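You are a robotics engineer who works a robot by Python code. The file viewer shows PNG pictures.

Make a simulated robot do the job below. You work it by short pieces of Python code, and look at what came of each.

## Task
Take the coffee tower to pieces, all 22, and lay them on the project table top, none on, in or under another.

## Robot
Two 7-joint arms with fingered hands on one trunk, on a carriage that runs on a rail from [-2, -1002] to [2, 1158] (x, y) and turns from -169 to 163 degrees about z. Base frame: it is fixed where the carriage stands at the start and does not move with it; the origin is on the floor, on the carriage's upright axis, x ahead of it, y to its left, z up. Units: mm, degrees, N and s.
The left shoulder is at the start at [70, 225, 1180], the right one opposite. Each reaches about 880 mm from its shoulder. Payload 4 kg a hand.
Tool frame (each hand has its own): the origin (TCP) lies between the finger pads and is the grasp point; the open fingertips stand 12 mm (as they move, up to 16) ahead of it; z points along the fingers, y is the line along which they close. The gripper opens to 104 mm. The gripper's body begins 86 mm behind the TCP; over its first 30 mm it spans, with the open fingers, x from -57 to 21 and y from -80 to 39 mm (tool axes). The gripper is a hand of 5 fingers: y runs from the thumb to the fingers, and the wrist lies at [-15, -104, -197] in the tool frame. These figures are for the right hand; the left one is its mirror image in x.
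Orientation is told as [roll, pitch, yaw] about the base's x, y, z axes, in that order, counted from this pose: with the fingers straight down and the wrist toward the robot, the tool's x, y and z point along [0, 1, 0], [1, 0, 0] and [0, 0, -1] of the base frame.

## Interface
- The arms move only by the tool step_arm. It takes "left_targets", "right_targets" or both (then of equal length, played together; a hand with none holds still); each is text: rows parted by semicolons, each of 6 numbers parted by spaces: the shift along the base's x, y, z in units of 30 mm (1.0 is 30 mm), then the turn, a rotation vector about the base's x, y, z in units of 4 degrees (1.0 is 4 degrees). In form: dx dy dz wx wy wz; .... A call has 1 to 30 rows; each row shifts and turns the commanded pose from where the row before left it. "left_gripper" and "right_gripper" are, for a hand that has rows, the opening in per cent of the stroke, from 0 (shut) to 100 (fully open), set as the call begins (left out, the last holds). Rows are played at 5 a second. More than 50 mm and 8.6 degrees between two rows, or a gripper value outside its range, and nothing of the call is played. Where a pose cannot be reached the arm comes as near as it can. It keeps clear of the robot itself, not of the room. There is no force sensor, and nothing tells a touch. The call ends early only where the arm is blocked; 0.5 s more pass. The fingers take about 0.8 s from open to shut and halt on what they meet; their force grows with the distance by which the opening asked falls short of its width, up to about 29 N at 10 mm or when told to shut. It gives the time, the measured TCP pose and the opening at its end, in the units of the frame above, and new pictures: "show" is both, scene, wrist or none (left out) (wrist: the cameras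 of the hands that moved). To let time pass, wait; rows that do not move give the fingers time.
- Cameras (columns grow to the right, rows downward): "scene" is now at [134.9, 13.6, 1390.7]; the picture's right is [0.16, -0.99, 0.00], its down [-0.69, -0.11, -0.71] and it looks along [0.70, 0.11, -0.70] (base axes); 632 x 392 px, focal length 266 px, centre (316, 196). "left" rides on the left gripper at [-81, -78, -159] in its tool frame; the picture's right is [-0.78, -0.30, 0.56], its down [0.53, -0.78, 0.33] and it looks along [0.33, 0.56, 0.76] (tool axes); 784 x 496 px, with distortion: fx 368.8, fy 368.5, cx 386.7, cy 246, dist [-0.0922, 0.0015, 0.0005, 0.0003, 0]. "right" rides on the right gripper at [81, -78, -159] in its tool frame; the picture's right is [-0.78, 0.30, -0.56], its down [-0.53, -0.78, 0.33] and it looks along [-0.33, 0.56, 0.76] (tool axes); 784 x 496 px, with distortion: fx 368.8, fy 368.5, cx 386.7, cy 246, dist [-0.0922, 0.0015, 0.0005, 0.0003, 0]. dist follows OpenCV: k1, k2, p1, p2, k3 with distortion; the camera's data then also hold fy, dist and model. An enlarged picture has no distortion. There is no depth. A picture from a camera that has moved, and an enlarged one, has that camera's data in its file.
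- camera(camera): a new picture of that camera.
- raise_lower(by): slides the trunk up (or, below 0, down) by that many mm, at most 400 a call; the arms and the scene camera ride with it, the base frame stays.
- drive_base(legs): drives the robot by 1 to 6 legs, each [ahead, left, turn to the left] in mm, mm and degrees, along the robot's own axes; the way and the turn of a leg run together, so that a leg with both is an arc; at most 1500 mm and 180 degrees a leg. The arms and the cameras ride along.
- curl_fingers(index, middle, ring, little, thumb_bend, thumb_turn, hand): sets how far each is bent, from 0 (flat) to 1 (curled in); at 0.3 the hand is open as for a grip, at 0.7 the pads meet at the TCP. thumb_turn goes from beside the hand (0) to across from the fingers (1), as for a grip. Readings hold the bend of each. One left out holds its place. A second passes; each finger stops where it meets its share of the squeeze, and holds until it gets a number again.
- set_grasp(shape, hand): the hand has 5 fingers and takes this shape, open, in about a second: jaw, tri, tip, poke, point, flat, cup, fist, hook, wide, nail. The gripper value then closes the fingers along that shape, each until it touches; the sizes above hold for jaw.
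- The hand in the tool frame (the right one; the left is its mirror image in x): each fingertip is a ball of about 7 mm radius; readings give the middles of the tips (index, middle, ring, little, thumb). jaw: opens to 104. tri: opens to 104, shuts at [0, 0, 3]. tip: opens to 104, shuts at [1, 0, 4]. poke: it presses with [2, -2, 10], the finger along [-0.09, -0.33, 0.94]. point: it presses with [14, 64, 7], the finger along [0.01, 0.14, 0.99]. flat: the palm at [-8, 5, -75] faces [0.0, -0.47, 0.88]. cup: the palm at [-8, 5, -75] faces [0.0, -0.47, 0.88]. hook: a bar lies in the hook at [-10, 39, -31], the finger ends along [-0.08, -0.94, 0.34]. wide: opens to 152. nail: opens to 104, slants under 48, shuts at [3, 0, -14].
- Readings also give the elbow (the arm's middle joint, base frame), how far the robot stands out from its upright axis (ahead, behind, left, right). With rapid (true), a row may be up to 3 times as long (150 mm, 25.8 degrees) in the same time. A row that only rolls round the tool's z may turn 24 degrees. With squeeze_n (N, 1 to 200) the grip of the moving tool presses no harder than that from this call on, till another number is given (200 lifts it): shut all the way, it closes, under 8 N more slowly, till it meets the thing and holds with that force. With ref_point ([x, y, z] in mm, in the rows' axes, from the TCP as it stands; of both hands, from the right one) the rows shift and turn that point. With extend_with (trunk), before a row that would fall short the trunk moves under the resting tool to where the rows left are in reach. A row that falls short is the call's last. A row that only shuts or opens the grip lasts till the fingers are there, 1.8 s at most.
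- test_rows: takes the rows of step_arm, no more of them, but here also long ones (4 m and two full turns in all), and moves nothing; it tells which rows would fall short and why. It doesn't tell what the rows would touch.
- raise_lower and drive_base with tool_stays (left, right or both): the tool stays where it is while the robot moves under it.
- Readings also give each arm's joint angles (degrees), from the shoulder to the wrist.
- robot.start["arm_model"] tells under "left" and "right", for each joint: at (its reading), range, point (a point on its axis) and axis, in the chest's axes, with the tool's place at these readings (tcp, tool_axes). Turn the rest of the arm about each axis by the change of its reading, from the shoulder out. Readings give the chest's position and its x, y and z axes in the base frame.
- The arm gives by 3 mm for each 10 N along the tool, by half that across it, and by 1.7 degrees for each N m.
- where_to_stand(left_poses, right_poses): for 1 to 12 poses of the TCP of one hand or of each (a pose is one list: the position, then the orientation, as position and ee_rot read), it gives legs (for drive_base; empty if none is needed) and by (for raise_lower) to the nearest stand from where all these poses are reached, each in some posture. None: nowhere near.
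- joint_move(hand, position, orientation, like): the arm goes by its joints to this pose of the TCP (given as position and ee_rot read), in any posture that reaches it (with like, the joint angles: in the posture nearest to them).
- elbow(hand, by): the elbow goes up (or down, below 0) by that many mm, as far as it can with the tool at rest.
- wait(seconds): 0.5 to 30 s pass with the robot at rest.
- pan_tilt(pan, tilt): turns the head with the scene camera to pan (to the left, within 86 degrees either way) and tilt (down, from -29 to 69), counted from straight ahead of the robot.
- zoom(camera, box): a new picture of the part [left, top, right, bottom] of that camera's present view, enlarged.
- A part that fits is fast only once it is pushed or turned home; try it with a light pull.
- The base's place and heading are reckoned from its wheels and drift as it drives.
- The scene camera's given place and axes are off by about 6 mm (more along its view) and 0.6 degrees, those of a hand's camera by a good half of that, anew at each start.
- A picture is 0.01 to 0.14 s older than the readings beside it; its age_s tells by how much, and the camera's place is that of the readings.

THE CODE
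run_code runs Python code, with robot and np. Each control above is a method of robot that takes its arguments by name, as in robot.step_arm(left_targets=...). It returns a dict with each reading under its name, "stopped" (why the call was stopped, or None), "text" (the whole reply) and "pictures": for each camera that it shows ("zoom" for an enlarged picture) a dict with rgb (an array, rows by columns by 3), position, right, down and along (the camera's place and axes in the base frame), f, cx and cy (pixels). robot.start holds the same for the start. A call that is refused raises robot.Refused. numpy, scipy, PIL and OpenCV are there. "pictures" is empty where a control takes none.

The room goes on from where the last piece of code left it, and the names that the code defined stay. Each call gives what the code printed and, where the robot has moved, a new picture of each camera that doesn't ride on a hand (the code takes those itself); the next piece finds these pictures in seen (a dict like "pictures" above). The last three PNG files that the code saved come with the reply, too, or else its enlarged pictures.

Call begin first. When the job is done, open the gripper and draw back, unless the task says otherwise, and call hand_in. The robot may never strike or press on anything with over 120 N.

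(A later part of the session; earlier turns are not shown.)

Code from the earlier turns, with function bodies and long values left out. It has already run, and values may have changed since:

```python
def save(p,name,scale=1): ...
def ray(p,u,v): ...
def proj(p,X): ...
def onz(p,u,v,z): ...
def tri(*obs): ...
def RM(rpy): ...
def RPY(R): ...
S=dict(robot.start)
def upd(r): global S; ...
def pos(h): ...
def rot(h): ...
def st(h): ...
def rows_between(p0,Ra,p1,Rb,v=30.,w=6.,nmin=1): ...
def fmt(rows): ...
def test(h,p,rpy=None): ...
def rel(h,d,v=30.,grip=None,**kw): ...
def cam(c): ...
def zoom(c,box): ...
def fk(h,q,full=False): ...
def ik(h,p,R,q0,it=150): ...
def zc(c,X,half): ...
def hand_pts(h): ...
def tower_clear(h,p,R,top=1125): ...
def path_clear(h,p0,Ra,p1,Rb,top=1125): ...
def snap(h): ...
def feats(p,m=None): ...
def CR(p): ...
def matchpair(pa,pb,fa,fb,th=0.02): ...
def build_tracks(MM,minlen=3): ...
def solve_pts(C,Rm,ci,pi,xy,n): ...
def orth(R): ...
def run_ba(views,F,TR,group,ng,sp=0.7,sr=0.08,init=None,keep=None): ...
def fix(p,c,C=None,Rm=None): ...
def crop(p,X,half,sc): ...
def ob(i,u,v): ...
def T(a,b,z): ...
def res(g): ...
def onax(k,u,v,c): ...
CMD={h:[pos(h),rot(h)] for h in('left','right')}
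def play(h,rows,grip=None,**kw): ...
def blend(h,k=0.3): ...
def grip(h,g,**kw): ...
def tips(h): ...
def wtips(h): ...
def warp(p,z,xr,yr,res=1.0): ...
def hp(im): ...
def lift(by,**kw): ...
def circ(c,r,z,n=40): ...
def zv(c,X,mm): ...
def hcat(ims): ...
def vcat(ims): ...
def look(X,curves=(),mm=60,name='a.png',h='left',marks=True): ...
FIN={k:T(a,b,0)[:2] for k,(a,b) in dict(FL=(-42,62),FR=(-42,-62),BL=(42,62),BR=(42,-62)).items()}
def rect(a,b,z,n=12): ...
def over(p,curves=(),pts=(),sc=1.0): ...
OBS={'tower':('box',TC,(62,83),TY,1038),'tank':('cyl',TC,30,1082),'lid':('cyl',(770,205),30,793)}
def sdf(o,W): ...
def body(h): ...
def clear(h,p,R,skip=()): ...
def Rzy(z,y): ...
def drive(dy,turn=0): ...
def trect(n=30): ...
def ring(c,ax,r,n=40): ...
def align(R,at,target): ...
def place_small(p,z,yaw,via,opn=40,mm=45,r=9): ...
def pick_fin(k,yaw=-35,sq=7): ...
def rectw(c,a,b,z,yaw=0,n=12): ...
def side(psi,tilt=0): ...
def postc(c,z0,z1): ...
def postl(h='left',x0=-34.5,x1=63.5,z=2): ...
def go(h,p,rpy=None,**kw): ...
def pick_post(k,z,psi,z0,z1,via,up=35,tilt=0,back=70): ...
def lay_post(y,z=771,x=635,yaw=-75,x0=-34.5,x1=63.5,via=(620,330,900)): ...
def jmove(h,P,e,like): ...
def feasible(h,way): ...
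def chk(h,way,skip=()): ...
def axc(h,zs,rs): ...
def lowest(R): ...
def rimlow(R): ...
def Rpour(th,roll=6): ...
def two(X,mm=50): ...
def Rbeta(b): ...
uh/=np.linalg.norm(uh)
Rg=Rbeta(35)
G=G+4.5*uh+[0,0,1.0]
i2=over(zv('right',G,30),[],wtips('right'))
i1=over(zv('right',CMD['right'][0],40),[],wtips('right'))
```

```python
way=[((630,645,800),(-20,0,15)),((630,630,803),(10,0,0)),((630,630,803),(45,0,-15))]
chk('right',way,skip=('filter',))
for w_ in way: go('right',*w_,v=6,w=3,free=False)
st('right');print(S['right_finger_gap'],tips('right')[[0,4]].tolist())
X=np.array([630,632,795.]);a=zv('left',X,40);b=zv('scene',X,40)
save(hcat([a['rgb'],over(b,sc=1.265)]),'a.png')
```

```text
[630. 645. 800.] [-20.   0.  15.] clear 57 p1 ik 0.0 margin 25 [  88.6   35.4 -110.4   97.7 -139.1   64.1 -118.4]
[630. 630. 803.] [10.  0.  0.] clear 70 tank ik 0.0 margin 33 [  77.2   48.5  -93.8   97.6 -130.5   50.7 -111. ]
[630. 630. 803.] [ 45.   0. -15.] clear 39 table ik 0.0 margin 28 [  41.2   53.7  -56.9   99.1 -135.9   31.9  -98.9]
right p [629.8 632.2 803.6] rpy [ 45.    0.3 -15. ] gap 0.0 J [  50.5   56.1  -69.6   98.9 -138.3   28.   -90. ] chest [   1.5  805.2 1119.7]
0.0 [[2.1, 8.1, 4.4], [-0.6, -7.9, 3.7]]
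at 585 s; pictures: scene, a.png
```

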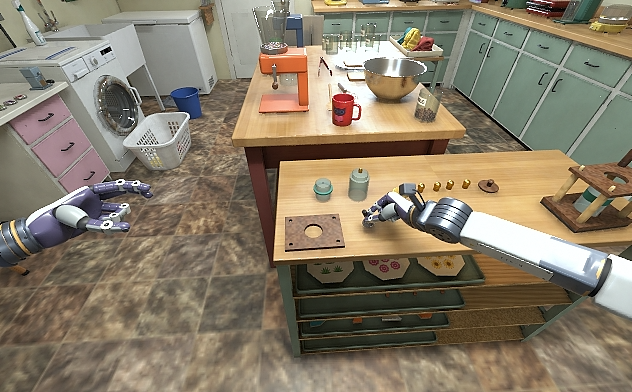

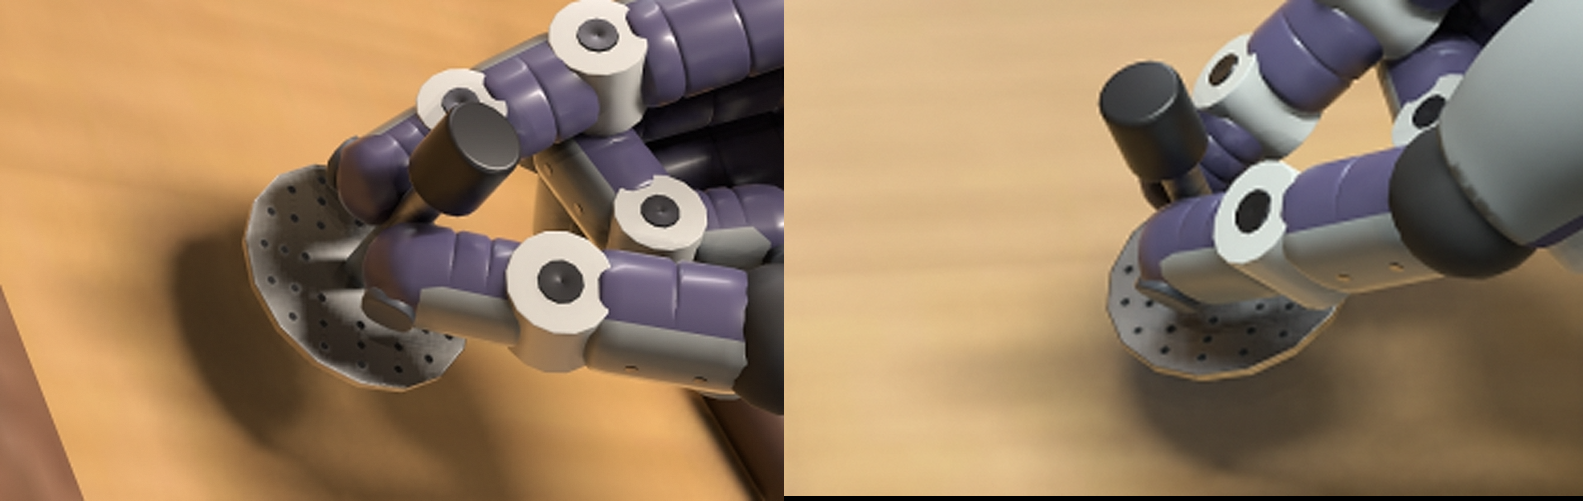

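```python
k,e1=tri((a,484,136),(b,(1140-784)/1.265,93/1.265));d,e2=tri((a,352,278),(b,(1225-784)/1.265,296/1.265))
u=(d-k)/np.linalg.norm(d-k);print(k,e1,d,e2,np.round(u,3).tolist(),np.linalg.norm(d-k),np.degrees(np.arccos(-u[2])))
```

```text
[632.8 643.4 824.1] [0.8 0.8] [629.3 626.2 783.4] [2.1 2.1] [-0.08, -0.388, -0.918] 44.29375997024577 23.347994216131756
at 585 s; pictures: none, as the robot has not moved
```

```python
go('right',(630,630,797),(53,0,-15),v=3,w=2,free=False)
go('right',(630,629,782.5),v=1.5,free=False);st('right')
X=np.array([630,630,778.]);i1=two(X,40)
grip('right',18);grip('right',36);upd(robot.wait(seconds=1));i2=two(X,40)
save(vcat([i1,i2]),'a.png')
```

```text
right p [629.2 629.7 784. ] rpy [ 53.3   0.1 -15. ] gap 0.0 J [  44.6   55.7  -67.9   94.6 -138.9   15.6  -88.5] chest [   1.6  805.4 1119.7]
at 592 s; pictures: scene, a.png
```

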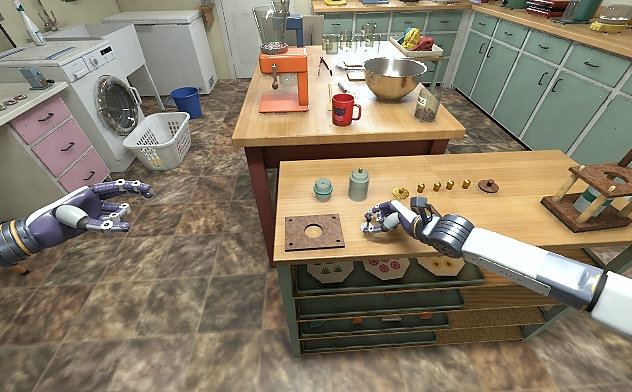

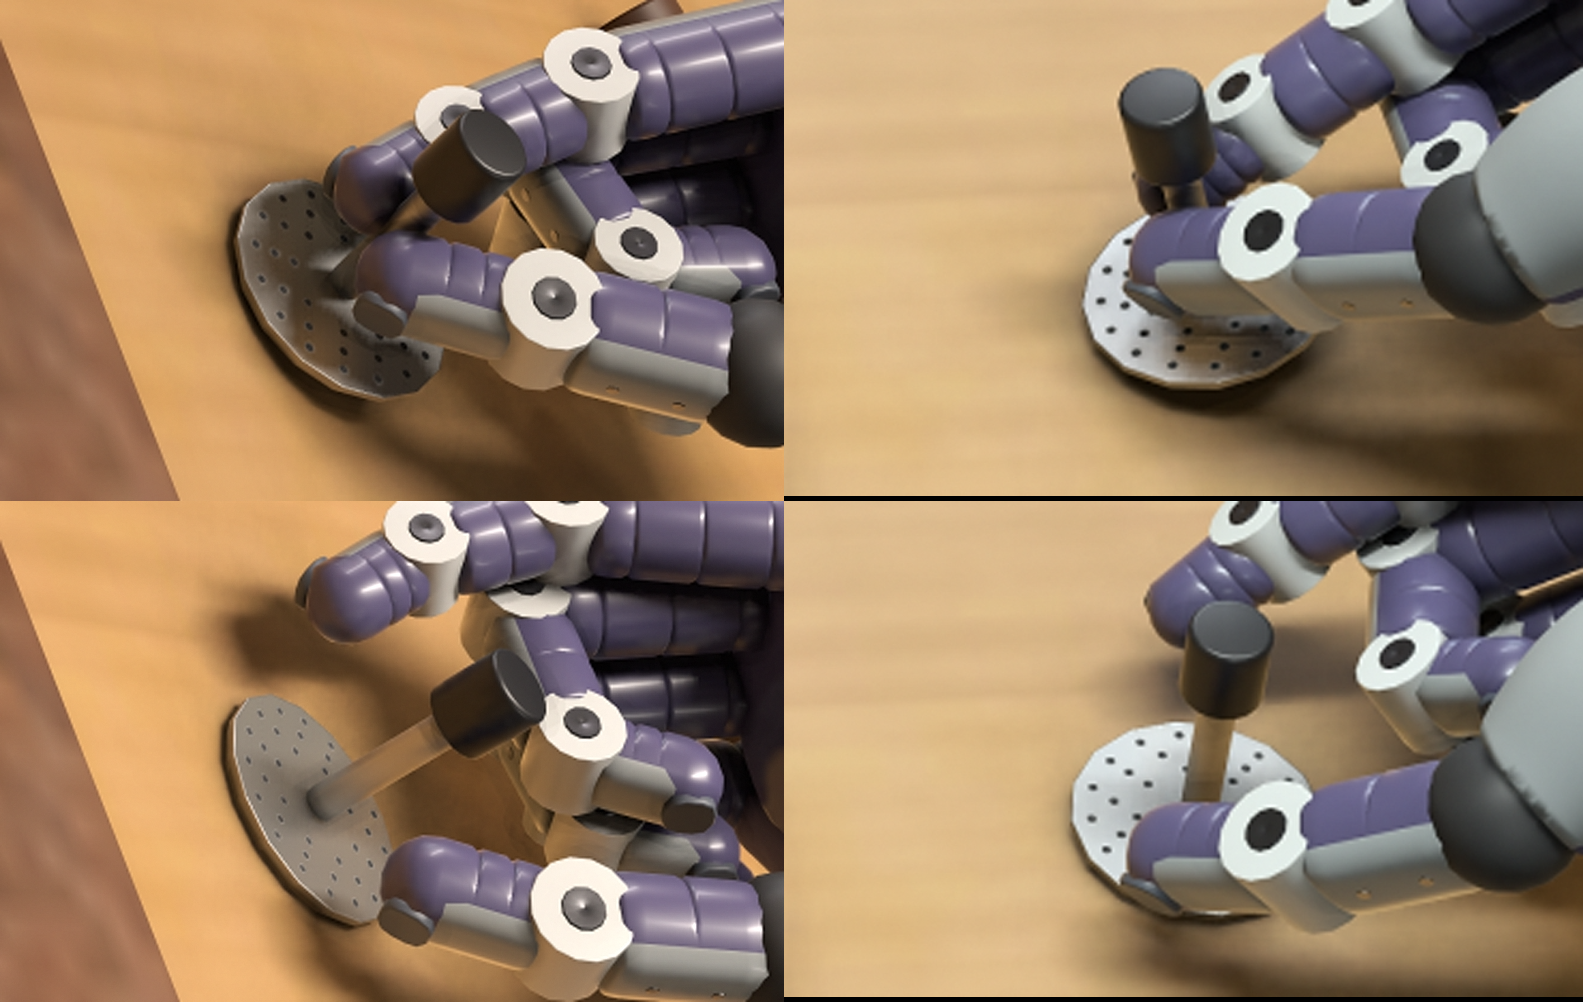

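```python
P,R=CMD['right']
way=[(P-45*R[:,2],None),((600,540,900),None),((560,480,1020),(10,0,-10)),((420,370,1170),(0,-20,-20))]
chk('right',way,skip=('filter',))
go('right',*way[0],v=8)
for w_ in way[1:]: go('right',*w_)
upd(robot.pan_tilt(pan=-15,tilt=45))
way=[((580,900,950),(-30,0,-15)),((625,720,900),(0,0,-25)),((630,630,850),None)]
chk('left',way,skip=('filter',))
for w_ in way: go('left',*w_,grip=36)
X=np.array([630,628,795.]);a=zv('left',X,40);b=zv('scene',X,40)
cur=[circ((630,628),6.5,805,12),circ((630,628),20.5,761.5,24)]
save(hcat([over(a,cur),over(b,cur,sc=1.265)]),'a.png')
```

```text
[620.7 594.3 809.6] [ 53.   0. -15.] clear 10 table ik 0.0 margin 43 [  35.8   59.2  -53.5   97.7 -121.1   19.9 -109.1]
[600. 540. 900.] [ 53.   0. -15.] clear 36 posts ik 0.0 margin 39 [  51.4   74.7  -64.3  105.3 -100.1   20.  -117. ]
[ 560.  480. 1020.] [ 10.   0. -10.] clear 109 posts ik 0.0 margin 32 [  90.3   73.4  -74.   111.5 -106.7   74.5 -126.1]
[ 420.  370. 1170.] [ -0. -20. -20.] clear 269 posts ik 0.0 margin 15 [  87.3   97.   -42.1  129.3 -106.1   89.4 -131.2]
[580. 900. 950.] [-30.   0. -15.] clear 210 p1 ik 0.0 margin 41 [ 62.2  41.4 -52.4 102.9  71.7 -65.2  45.2]
[625. 720. 900.] [  0.   0. -25.] clear 146 tank ik 0.0 margin 31 [ 81.6   7.5 -81.2  78.5  54.  -69.2  47. ]
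[630. 630. 850.] [  0.   0. -25.] clear 81 tank ik 0.0 margin 14 [ 77.2  -8.5 -82.5  59.7  48.5 -64.2  46.4]
at 606 s; pictures: scene, a.png
```

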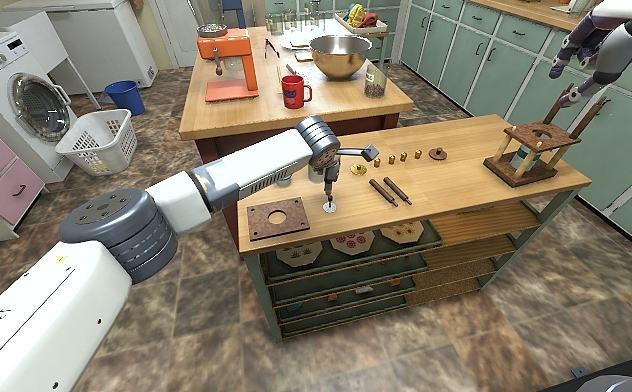

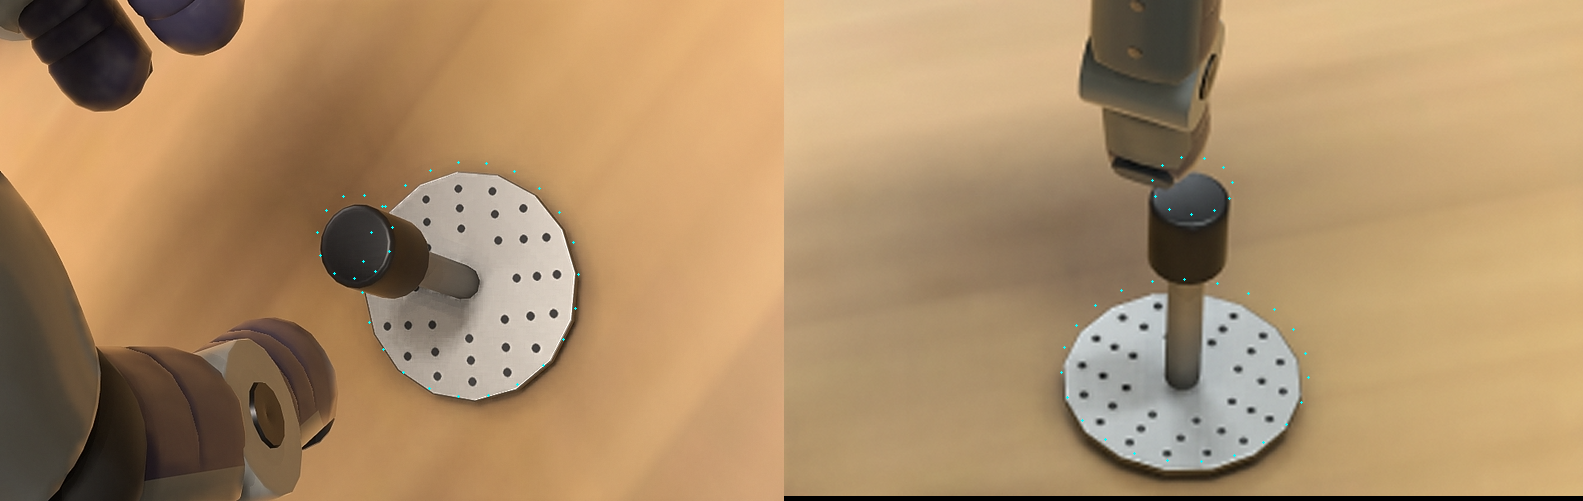

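```python
del OBS['filter']
c=(628.7,628)
go('left',[*c,801],v=7);grip('left',0,squeeze_n=7);grip('left',None)
go('left',[*c,812],v=3,free=False);print(S['left_finger_gap'],tips('left')[[0,1,4]].tolist())
i1=two([*c,795],45)
go('left',[*c,850],v=8,free=False)
im=place_small((768,828),801.5,-22,(660,800,870),opn=36,mm=50,r=20.5);save(vcat([i1,im]),'a.png')
OBS['filter']=('cyl',(768,828),21,806)
```

```text
0.1 [[-9.3, 3.3, 3.9], [8.3, 4.4, 3.7], [0.1, -3.8, 3.3]]
[660. 800. 870.] [  0.   0. -22.] clear 82 tank ik 0.0 margin 39 [ 76.   15.9 -77.4  78.3  51.8 -66.2  40.6]
[768.  828.  871.5] [  0.   0. -22.] clear 112 cup ik 0.0 margin 26 [ 78.6   3.3 -70.5  41.1  60.1 -57.2  13.9]
[768.  828.  809.5] [  0.   0. -22.] clear 74 cup ik 0.0 margin 24 [ 73.3   1.1 -69.4  36.1  57.2 -51.5  11.4]
left p [766.1 829.  801.9] rpy [ -0.2   0.2 -22. ] gap 0.1 J [ 75.1   1.9 -78.   35.9  64.5 -48.4  12.9] chest [   0.3  805.7 1119.6]
at 623 s; pictures: scene, a.png
```

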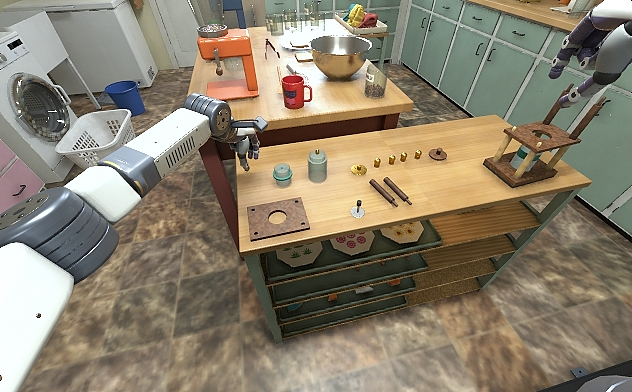

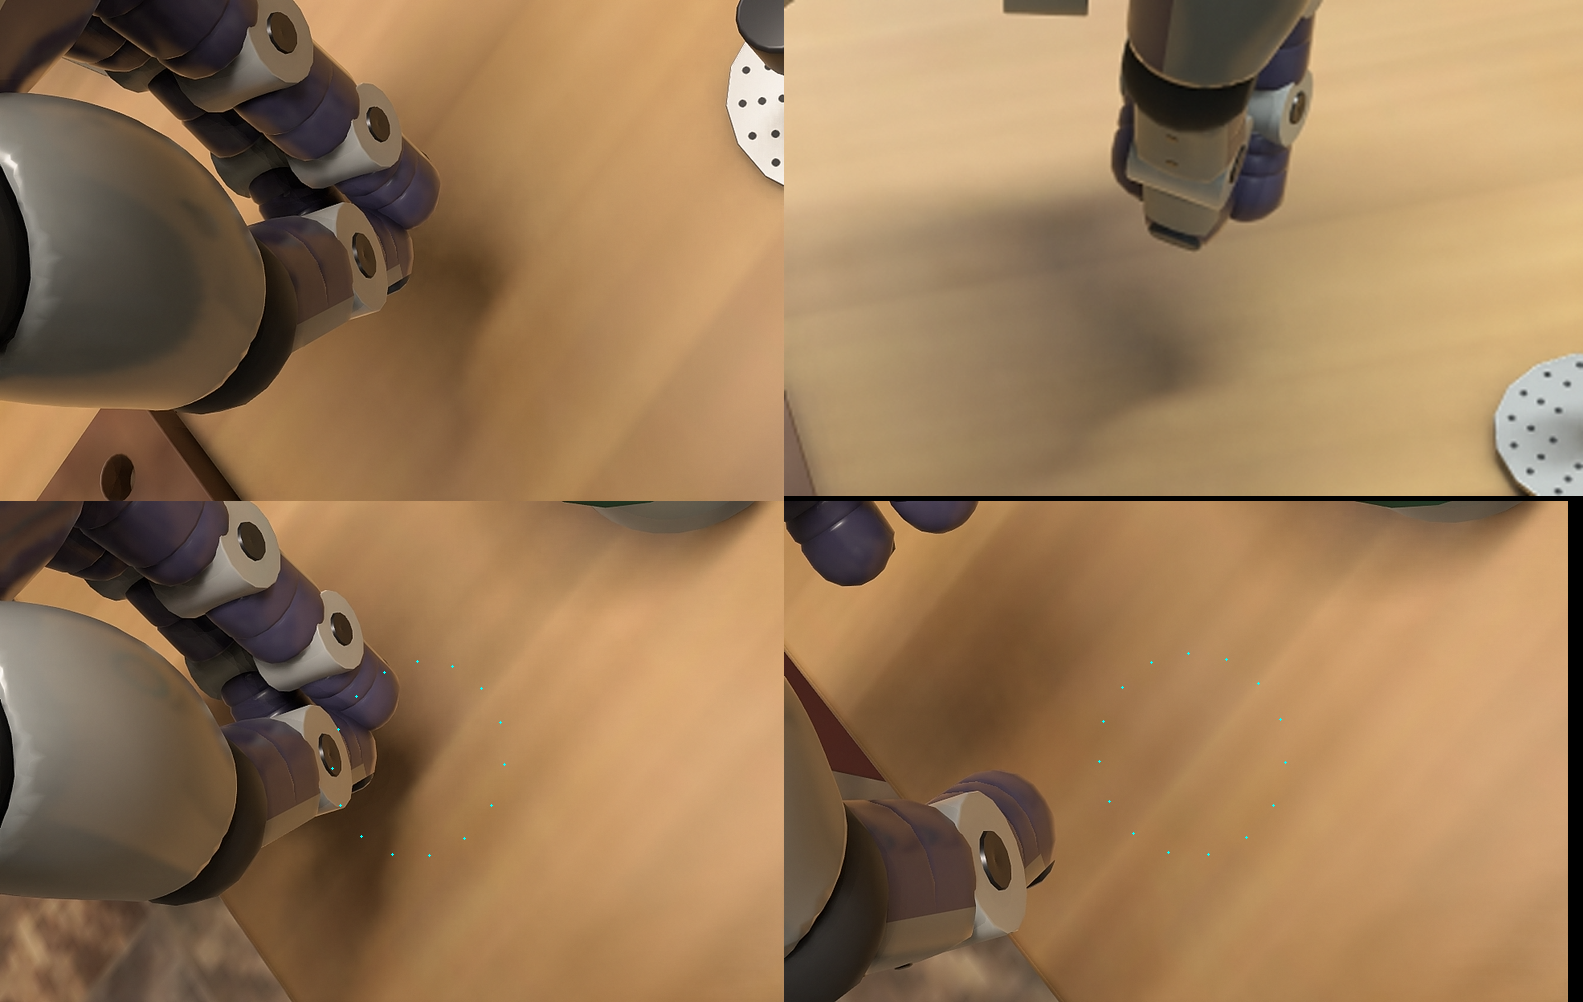

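```python
del OBS['filter']
go('left',[650,780,900],v=20)
upd(robot.set_grasp(shape='tip',hand='left'));grip('left',32)
drive(-170)
upd(robot.pan_tilt(pan=-5,tilt=48))
way=[((600,560,860),(0,0,-25))]
chk('left',way)
go('left',*way[0])
X=np.array([598,553,790.]);a=zv('left',X,45);b=zv('scene',X,45)
cur=[circ(X,6.5,805,12),circ(X,20.5,761.5,24)]
save(hcat([over(a,cur),over(b,cur,sc=1.265)]),'a.png')
```

```text
[-0.7, 633.8, 1.6]
[600. 560. 860.] [  0.   0. -25.] clear 92 tank ik 0.0 margin 34 [ 76.1  10.7 -81.9  85.3  48.1 -69.1  50.6]
at 631 s; pictures: scene, a.png
```

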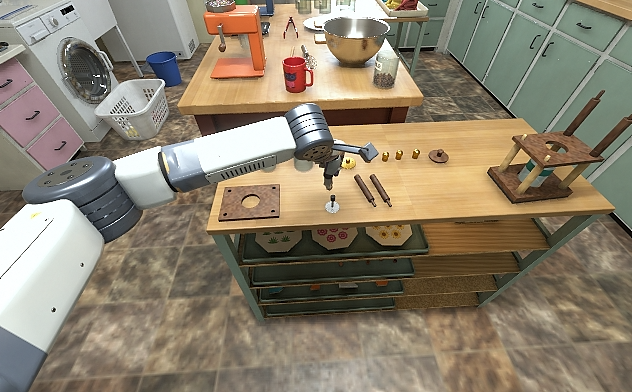

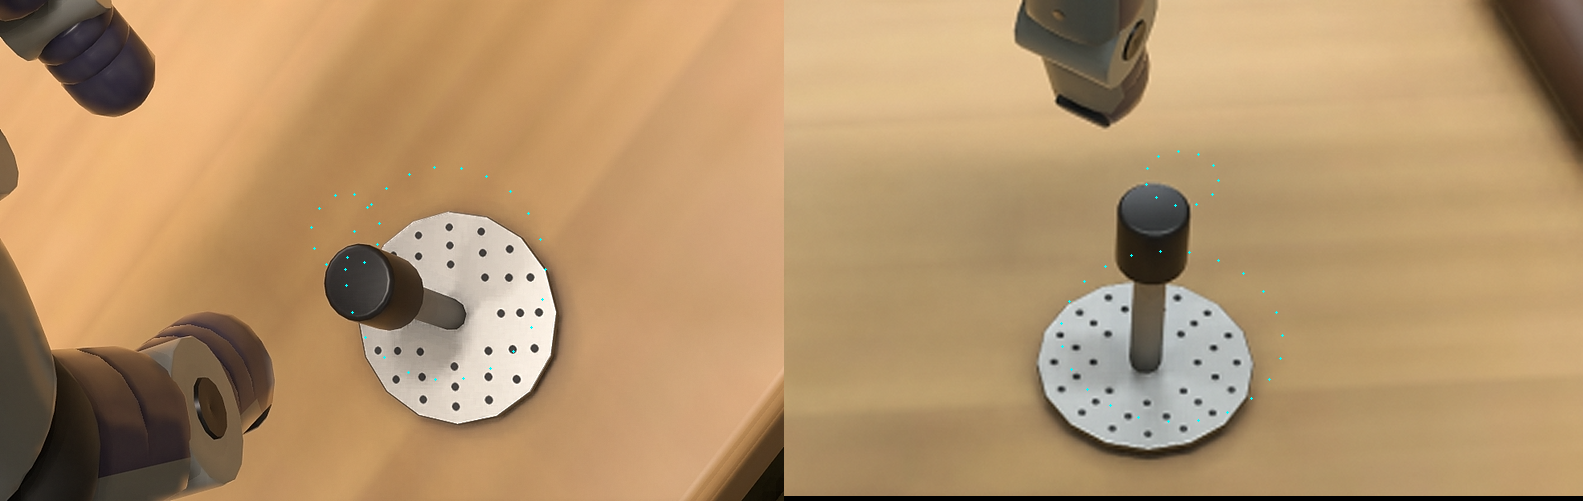

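```python
k=onz(a,358,281,805);d=onz(a,457,317,761.5);print(k,d,onz(b,(1154-784)/1.265,209/1.265,805))
c=(k[:2]+d[:2])/2
go('left',[*c,830],v=10);go('left',[*c,801],v=5);st('left')
a=zv('left',[*c,798],28);b=zv('scene',[*c,798],35)
save(hcat([over(a,[circ(c,6.5,805,12)],wtips('left')),over(b,[],wtips('left'),sc=1.265)]),'a.png')
def campose_tcp(p,h='left'):
    Rc=np.array([[-0.7758,0.5352,0.3340],[-0.2963,-0.7767,0.5558],[0.557,0.3323,0.7612]]);R=orth(CR(p)@np.linalg.inv(Rc))
    return p['position']-R@np.array([-81,-78,-159.]),R
print(campose_tcp(cam('left'))[0],CMD['left'][0],c)
```

```text
[590.6 558.  805. ] [589.9 558.  761.5] [591.  558.6 805. ]
left p [589.9 557.3 802.3] rpy [  0.    0.1 -24.9] gap 35.1 J [ 72.2  10.7 -87.   84.6  43.3 -64.   54.5] chest [   1.7  633.5 1118.3]
[589.5 557.2 801.5] [590.1 557.8 801.4] [590.3 558. ]
at 634 s; pictures: scene, a.png
```

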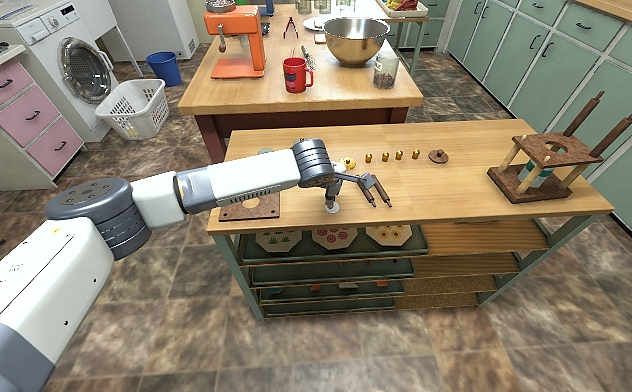

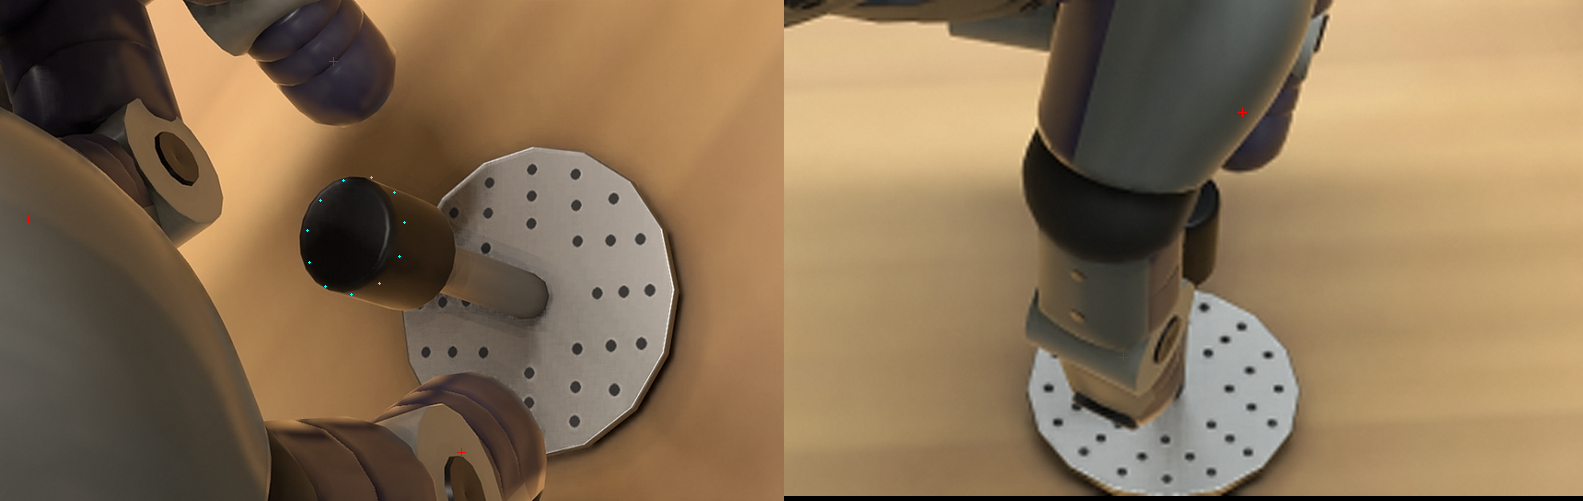

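```python
grip('left',19,squeeze_n=4);grip('left',6,squeeze_n=4);grip('left',None);print(S['left_finger_gap'],tips('left')[[0,4]].tolist())
i1=two([*c,798],35)
if 6<S['left_finger_gap']<16:
    go('left',[*c,812],v=2.5,free=False);print(S['left_finger_gap'],tips('left')[[0,4]].tolist())
save(vcat([i1,two([*c,800],40)]),'a.png')
```

```text
10.0 [[-0.9, 11.2, 3.7], [-0.3, -12.1, 3.5]]
9.5 [[-0.9, 11.2, 3.7], [-1.1, -12.3, 2.7]]
at 639 s; pictures: scene, a.png
```

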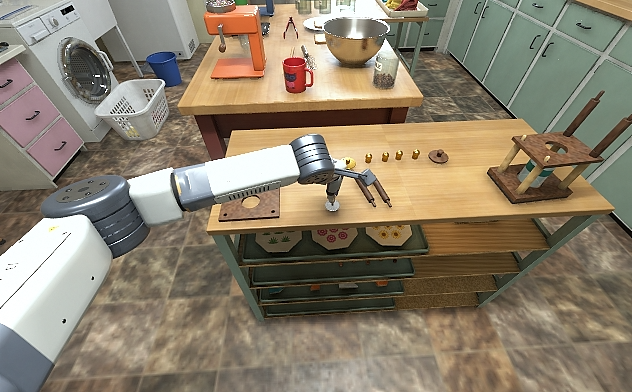

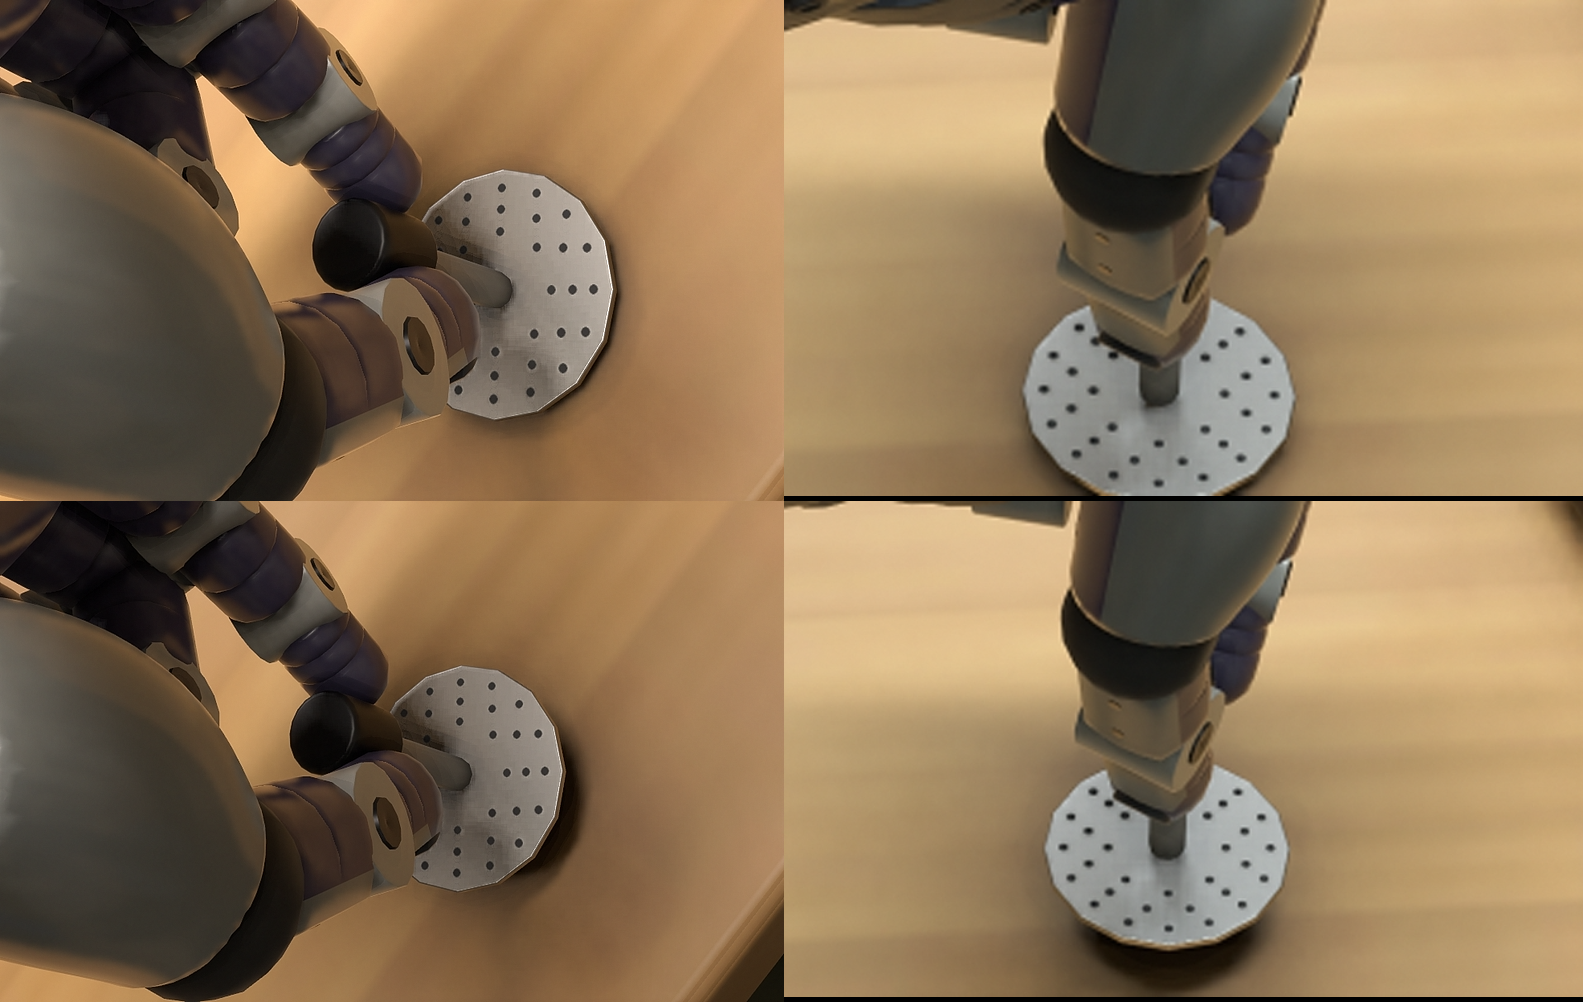

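```python
way=[((620,640,830),(0,0,-15)),((660,800,830),(0,0,-5)),((768,828,825),None),((768,828,801.5),None)]
chk('left',way)
for w_ in way[:3]: go('left',*w_,v=12,free=False)
print(S['left_finger_gap'])
go('left',*way[3],v=2.5,free=False);st('left')
grip('left',20);grip('left',36);go('left',[768,828,865],v=8)
upd(robot.pan_tilt(pan=10,tilt=45))
save(two([768,828,780],55),'a.png')
OBS['filter']=('cyl',(768,828),21,806)
```

```text
[620. 640. 830.] [  0.   0. -15.] clear 86 table ik 0.0 margin 42 [ 70.6  19.4 -79.1  88.7  42.2 -70.5  54.5]
[660. 800. 830.] [ 0.  0. -5.] clear 87 tank ik 0.0 margin 48 [ 68.2  35.3 -73.2  88.2  45.6 -66.6  48. ]
[768. 828. 825.] [ 0.  0. -5.] clear 83 cup ik 0.0 margin 44 [ 71.   21.4 -66.6  53.2  51.4 -57.6  25.3]
[768.  828.  801.5] [ 0.  0. -5.] clear 71 cup ik 0.0 margin 43 [ 68.   20.  -63.8  51.4  48.6 -56.1  23.9]
9.5
left p [768.4 827.7 801.4] rpy [-0.4 -0.1 -5. ] gap 9.5 J [ 74.2  22.1 -79.1  51.5  58.8 -50.7  28.7] chest [   2.1  633.5 1118.8]
at 655 s; pictures: scene, a.png
```

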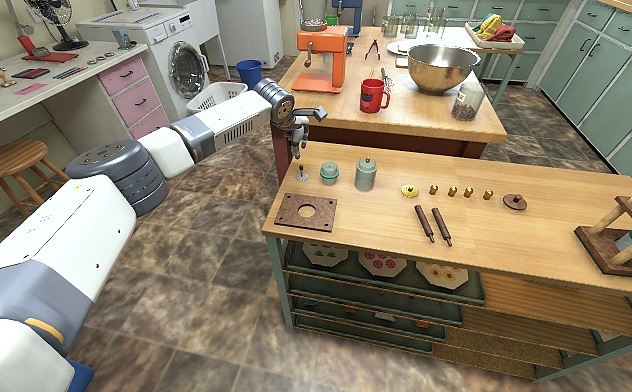

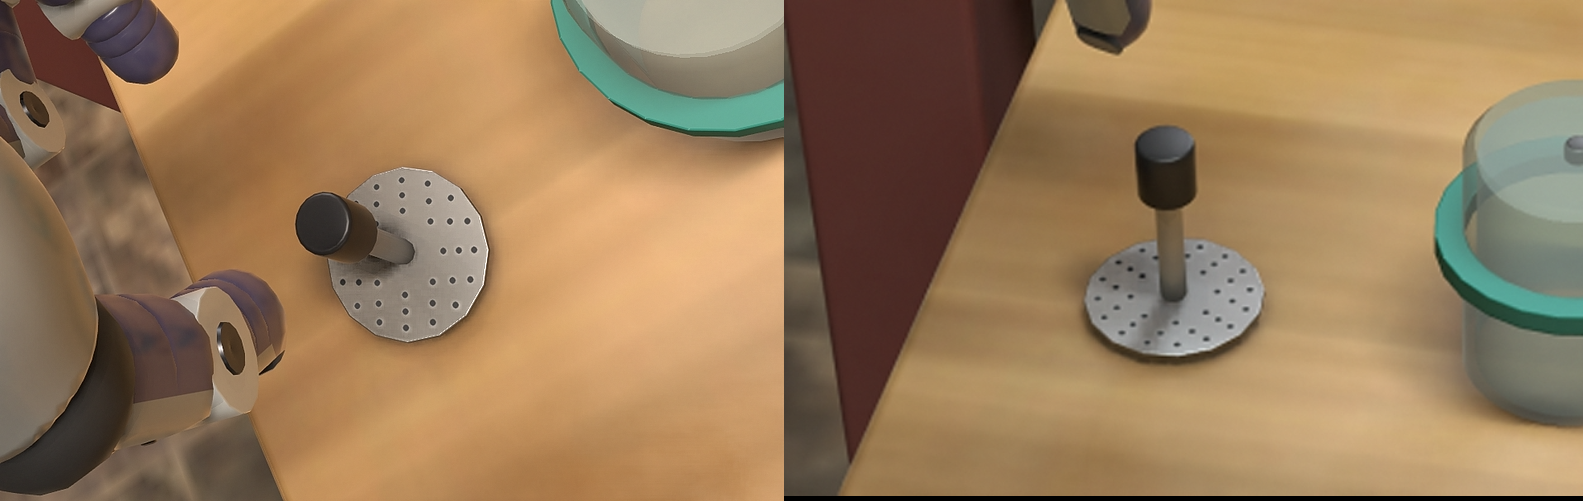

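```python
go('left',[640,840,960],[0,0,-20],v=20)
upd(robot.set_grasp(shape='tri',hand='left'));grip('left',45)
go('left',[580,840,1020],[0,0,-30],v=20)
drive(-660)
upd(robot.pan_tilt(pan=0,tilt=42))
def pre_post(k,z,psi,z0,z1,via,back=70,deep=0.5,tilt=0):
    Rs=side(psi,tilt);c=np.r_[FIN[k],z];d=Rs[:,2]
    way=[(via,Rs),(c-back*d,None),(c-deep*d,None),(c-deep*d+[0,0,40],None)]
    chk('left',way)
    go('left',via,Rs,v=25,w=6,grip=45);go('left',c-back*d,v=20);go('left',c-deep*d,v=8);st('left')
    print('cam tcp',campose_tcp(cam('left'))[0],'want',c-deep*d)
    return look(c,postc(c,z0,z1),mm=70,name=None)
def take_post(k,z0,z1,up=35):
    c=np.r_[FIN[k],CMD['left'][0][2]]
    grip('left',24,squeeze_n=8);grip('left',0,squeeze_n=8);grip('left',None);print(S['left_finger_gap'])
    if not 9<S['left_finger_gap']<19: raise RuntimeError('no hold')
    rel('left',[0,0,20],v=2);rel('left',[0,0,up-20],v=5);print(S['left_finger_gap'],tips('left')[[0,1,4]].tolist())
    return look(c+[0,0,10],postc(c,z0+up,z1+up),mm=90,name=None)
save(pre_post('FR',975,-52,898.5,996.5,(540,130,1000)),'a.png')
```

```text
[-0.1, -4.3, 1.4]
[ 540.  130. 1000.] [-90.   0.  38.] clear 106 tower ik 0.0 margin 12 [  3.4  18.5 -12.7 131.9   6.4 -40.  103.9]
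[556.4  -9.9 975. ] [-90.   0.  38.] clear 34 tower ik 0.0 margin 23 [  6.8   0.1 -30.  120.7 -21.1 -39.2 110.2]
[599.2 -64.7 975. ] [-90.   0.  38.] clear 8 tower ik 0.0 margin 19 [ 15.7  -4.4 -34.9 108.1 -29.4 -39.1 119.3]
[ 599.2  -64.7 1015. ] [-90.   0.  38.] clear 8 tower ik 0.0 margin 20 [ 21.2  -3.3 -36.7 111.2 -26.2 -46.7 119.2]
left p [597.1 -64.8 975.1] rpy [-90.   -0.1  37.9] gap 47.1 J [ 25.1   6.9 -46.8 108.6 -33.3 -47.4 138.7] chest [   0.6   -3.7 1120.6]
cam tcp [596.8 -66.8 975.2] want [599.2 -64.7 975. ]
at 675 s; pictures: scene, a.png
```

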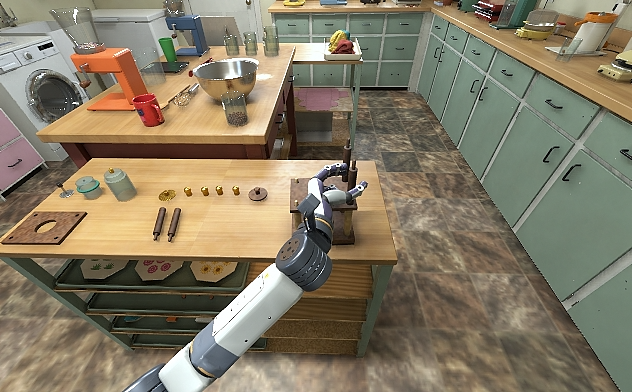

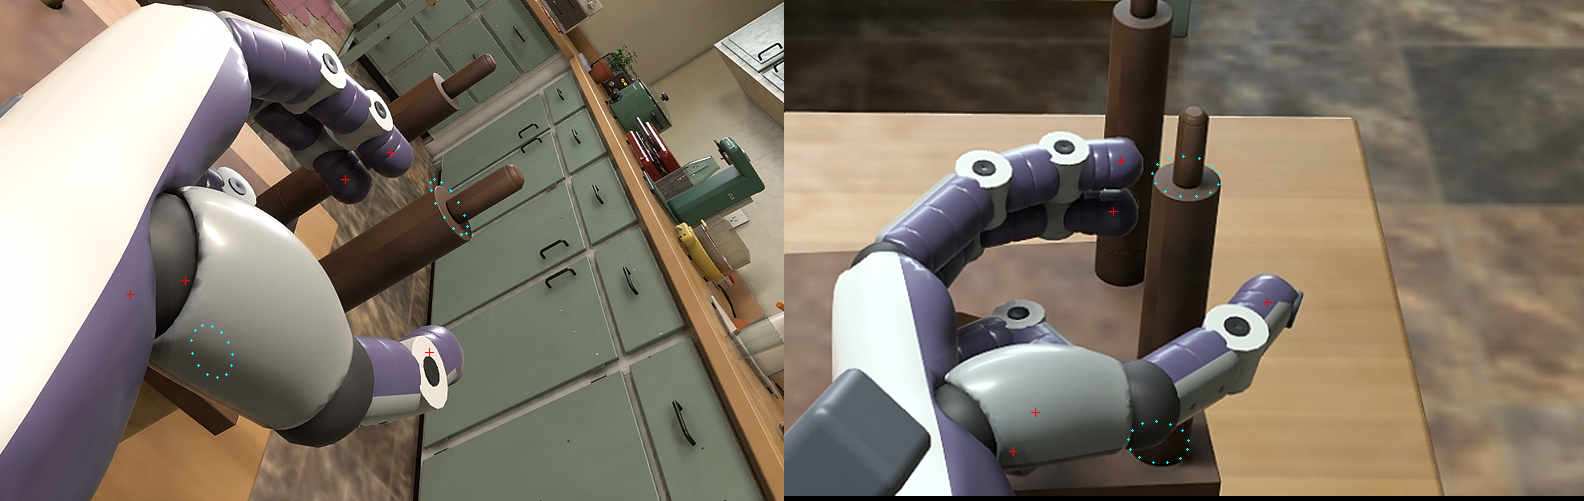

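```python
save(take_post('FR',898.5,996.5,40),'a.png')
```

```text
14.5
14.5 [[-8.5, 13.6, 3.9], [9.1, 13.4, 3.1], [0.3, -14.3, 2.8]]
at 682 s; pictures: scene, a.png
```

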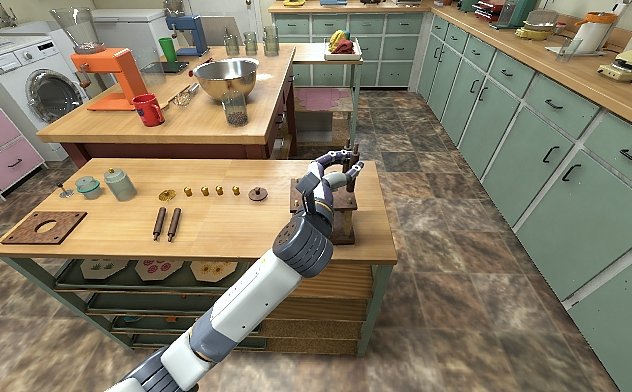

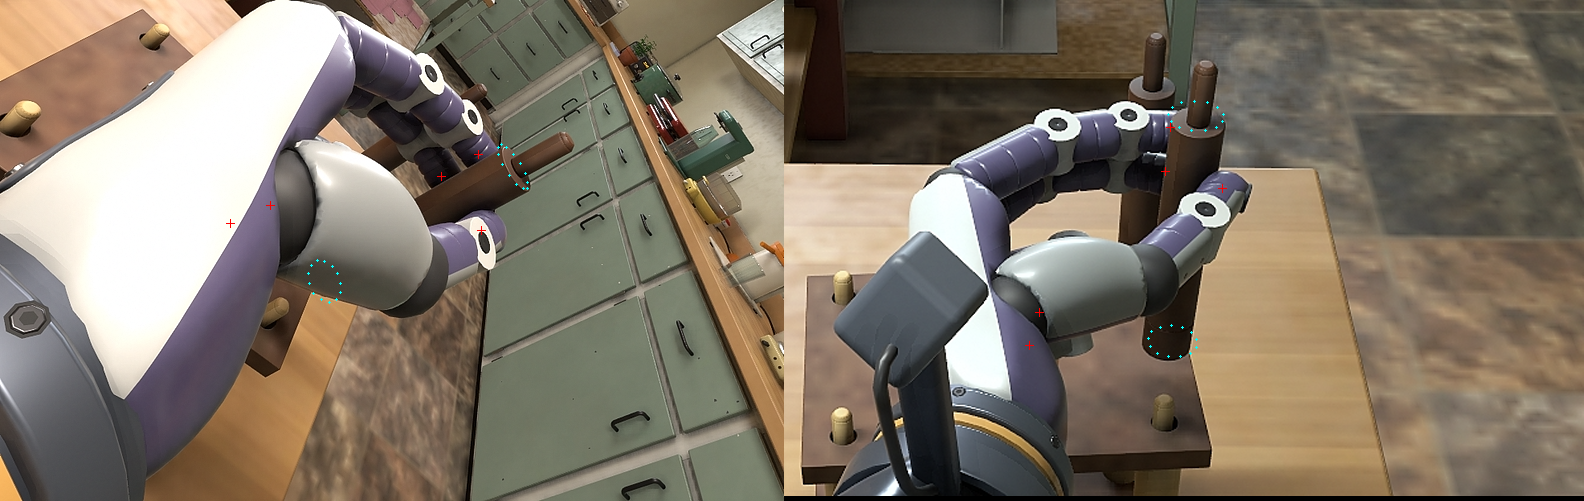

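```python
del OBS['uFR']
def lay_post(y,z=770.5,x=635,yaw=-75,x0=-34.5,x1=63.5,via=(620,300,900)):
    way=[(via,(0,0,yaw+5)),((x,y,830),(0,0,yaw)),((x,y,782),None)]
    chk('left',way)
    for P,e in way: go('left',P,e,v=20,w=5,free=False)
    print(S['left_finger_gap'],tips('left')[[0,1,4]].tolist())
    if not 8<S['left_finger_gap']<19: raise RuntimeError('no hold')
    i0=over(zv('left',[x,y,775],55),postl(x0=x0,x1=x1))
    go('left',[x,y,z],v=2,free=False);st('left');cur=postl(x0=x0,x1=x1)
    grip('left',21);upd(robot.wait(seconds=1.5))
    grip('left',27);upd(robot.wait(seconds=1.5))
    i1=over(zv('left',[x,y,768],55),cur)
    grip('left',34);upd(robot.wait(seconds=1.5))
    i2=over(zv('left',[x,y,768],55),cur)
    go('left',[x,y,790],v=5);go('left',[x,y,850],v=15)
    i3=over(zv('left',[x,y,768],80),cur)
    return vcat([hcat([i0,i1]),hcat([i2,i3])])
way=[((590,40,1020),None),((610,200,1000),side(-65))]
chk('left',way)
for w_ in way: go('left',*w_,v=20,free=False)
save(lay_post(366,x=623,x0=-21.5,x1=76.5),'a.png')
```

```text
[ 590.   40. 1020.] [-90.1  -0.1  38. ] clear 47 tower ik 0.0 margin 22 [ 15.5   5.4 -23.3 122.1  -6.6 -45.4 105.5]
[ 610.  200. 1000.] [-90.   0.  25.] clear 57 tower ik 0.0 margin 33 [ 16.   38.6 -11.7 110.9  58.6 -24.6  77.3]
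[620. 300. 900.] [  0.   0. -70.] clear 159 tower ik 0.0 margin 49 [ 88.   50.7 -90.8  69.8 -58.9  66.2 120. ]
[623. 366. 830.] [  0.   0. -75.] clear 88 posts ik 0.0 margin 41 [ 76.2  48.2 -81.1  53.7 -60.1  73.7 101. ]
[623. 366. 782.] [  0.   0. -75.] clear 43 posts ik 0.0 margin 43 [ 70.7  45.7 -78.5  49.5 -61.2  71.6  96.9]
12.1 [[-9.0, 13.7, 4.3], [8.0, 13.4, 3.7], [-0.6, -15.6, 3.0]]
left p [624.6 368.3 772.9] rpy [  0.    0.5 -74.8] gap 12.8 J [ 76.9  44.5 -95.7  46.9 -48.1  66.9  92.2] chest [  -1.1   -1.  1123. ]
at 706 s; pictures: scene, a.png
```

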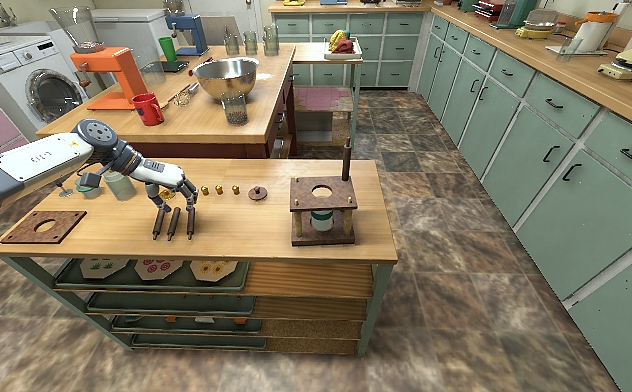

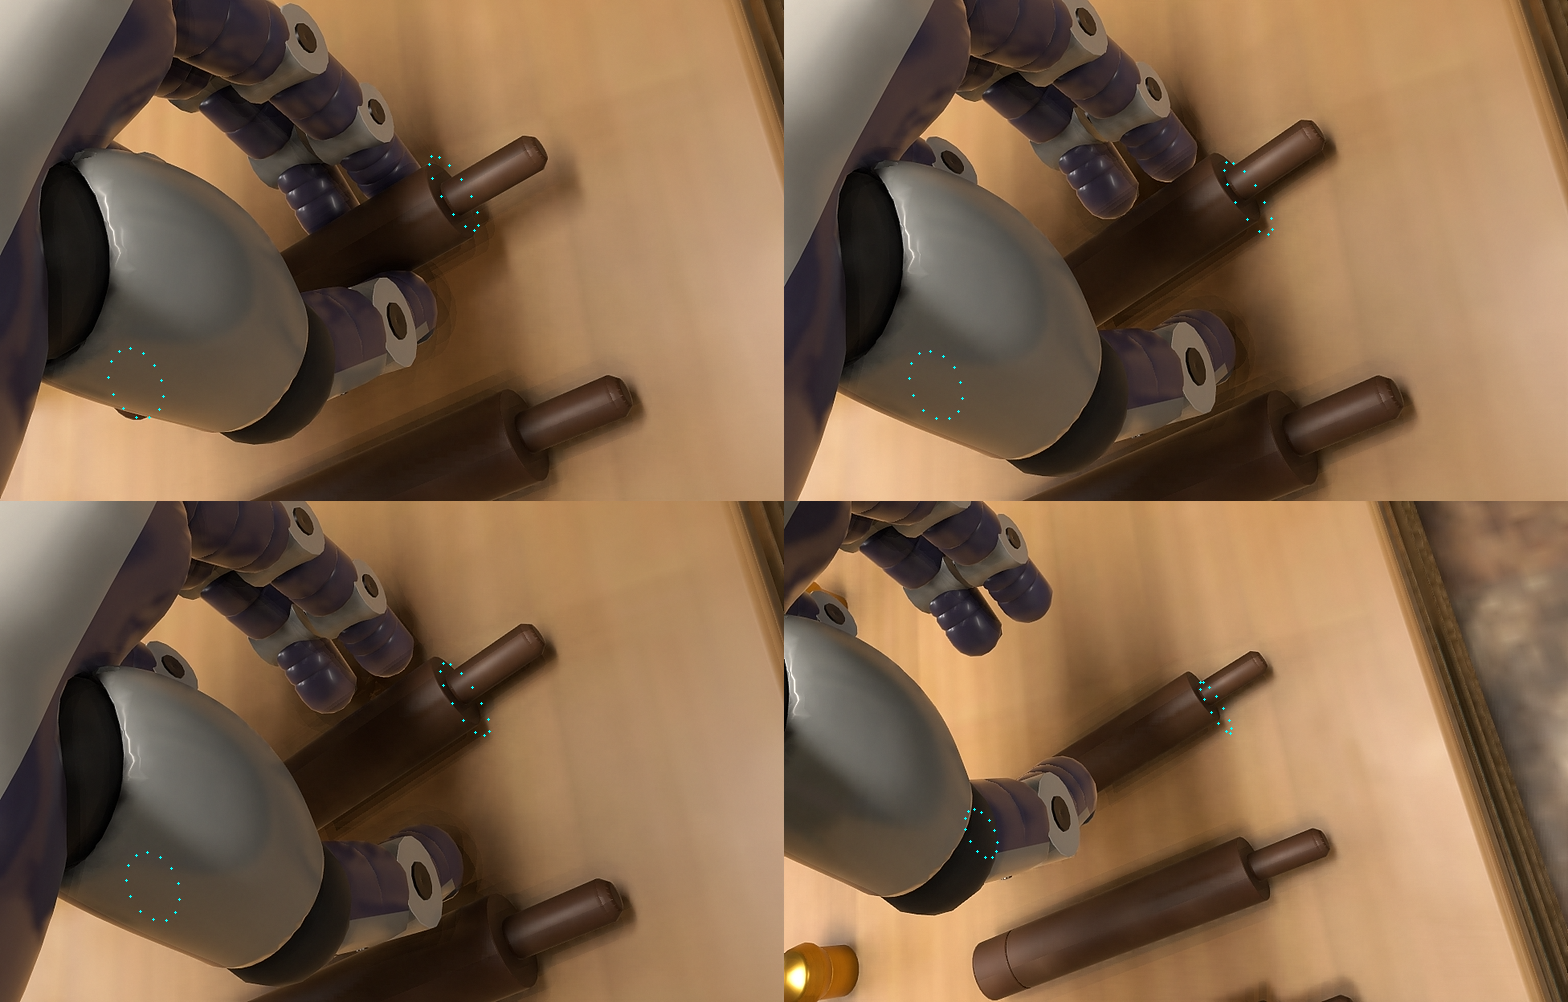

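```python
OBS['posts']=('box',(635,415),(65,70),0,778)
go('left',[620,290,930],[0,0,-70])
save(pre_post('BR',976,-58,898.5,996.5,(600,170,1000)),'a.png')
```

```text
[ 600.  170. 1000.] [-90.   0.  32.] clear 130 tower ik 0.0 margin 26 [ 13.7  30.9 -12.4 118.2  28.  -30.7  99.1]
[646.1   0.8 976. ] [-90.   0.  32.] clear 7 tower ik 0.0 margin 26 [ 20.9   3.  -24.1 104.7   1.5 -32.7  99.6]
[683.  -58.1 976. ] [-90.   0.  32.] clear 7 tower ik 0.0 margin 20 [ 28.2  -2.7 -29.2  92.5  -9.1 -29.9 109.1]
[ 683.   -58.1 1016. ] [-90.   0.  32.] clear 7 tower ik 0.0 margin 22 [ 32.5  -1.5 -30.6  95.3  -7.5 -36.  110.8]
left p [683.4 -58.4 975.8] rpy [-90.1   0.3  31.9] gap 47.3 J [ 37.3   9.4 -45.4  92.3 -19.9 -33.8 139.2] chest [  -0.4   -2.6 1121.3]
cam tcp [684.  -59.6 975.4] want [683.  -58.1 976. ]
at 716 s; pictures: scene, a.png
```

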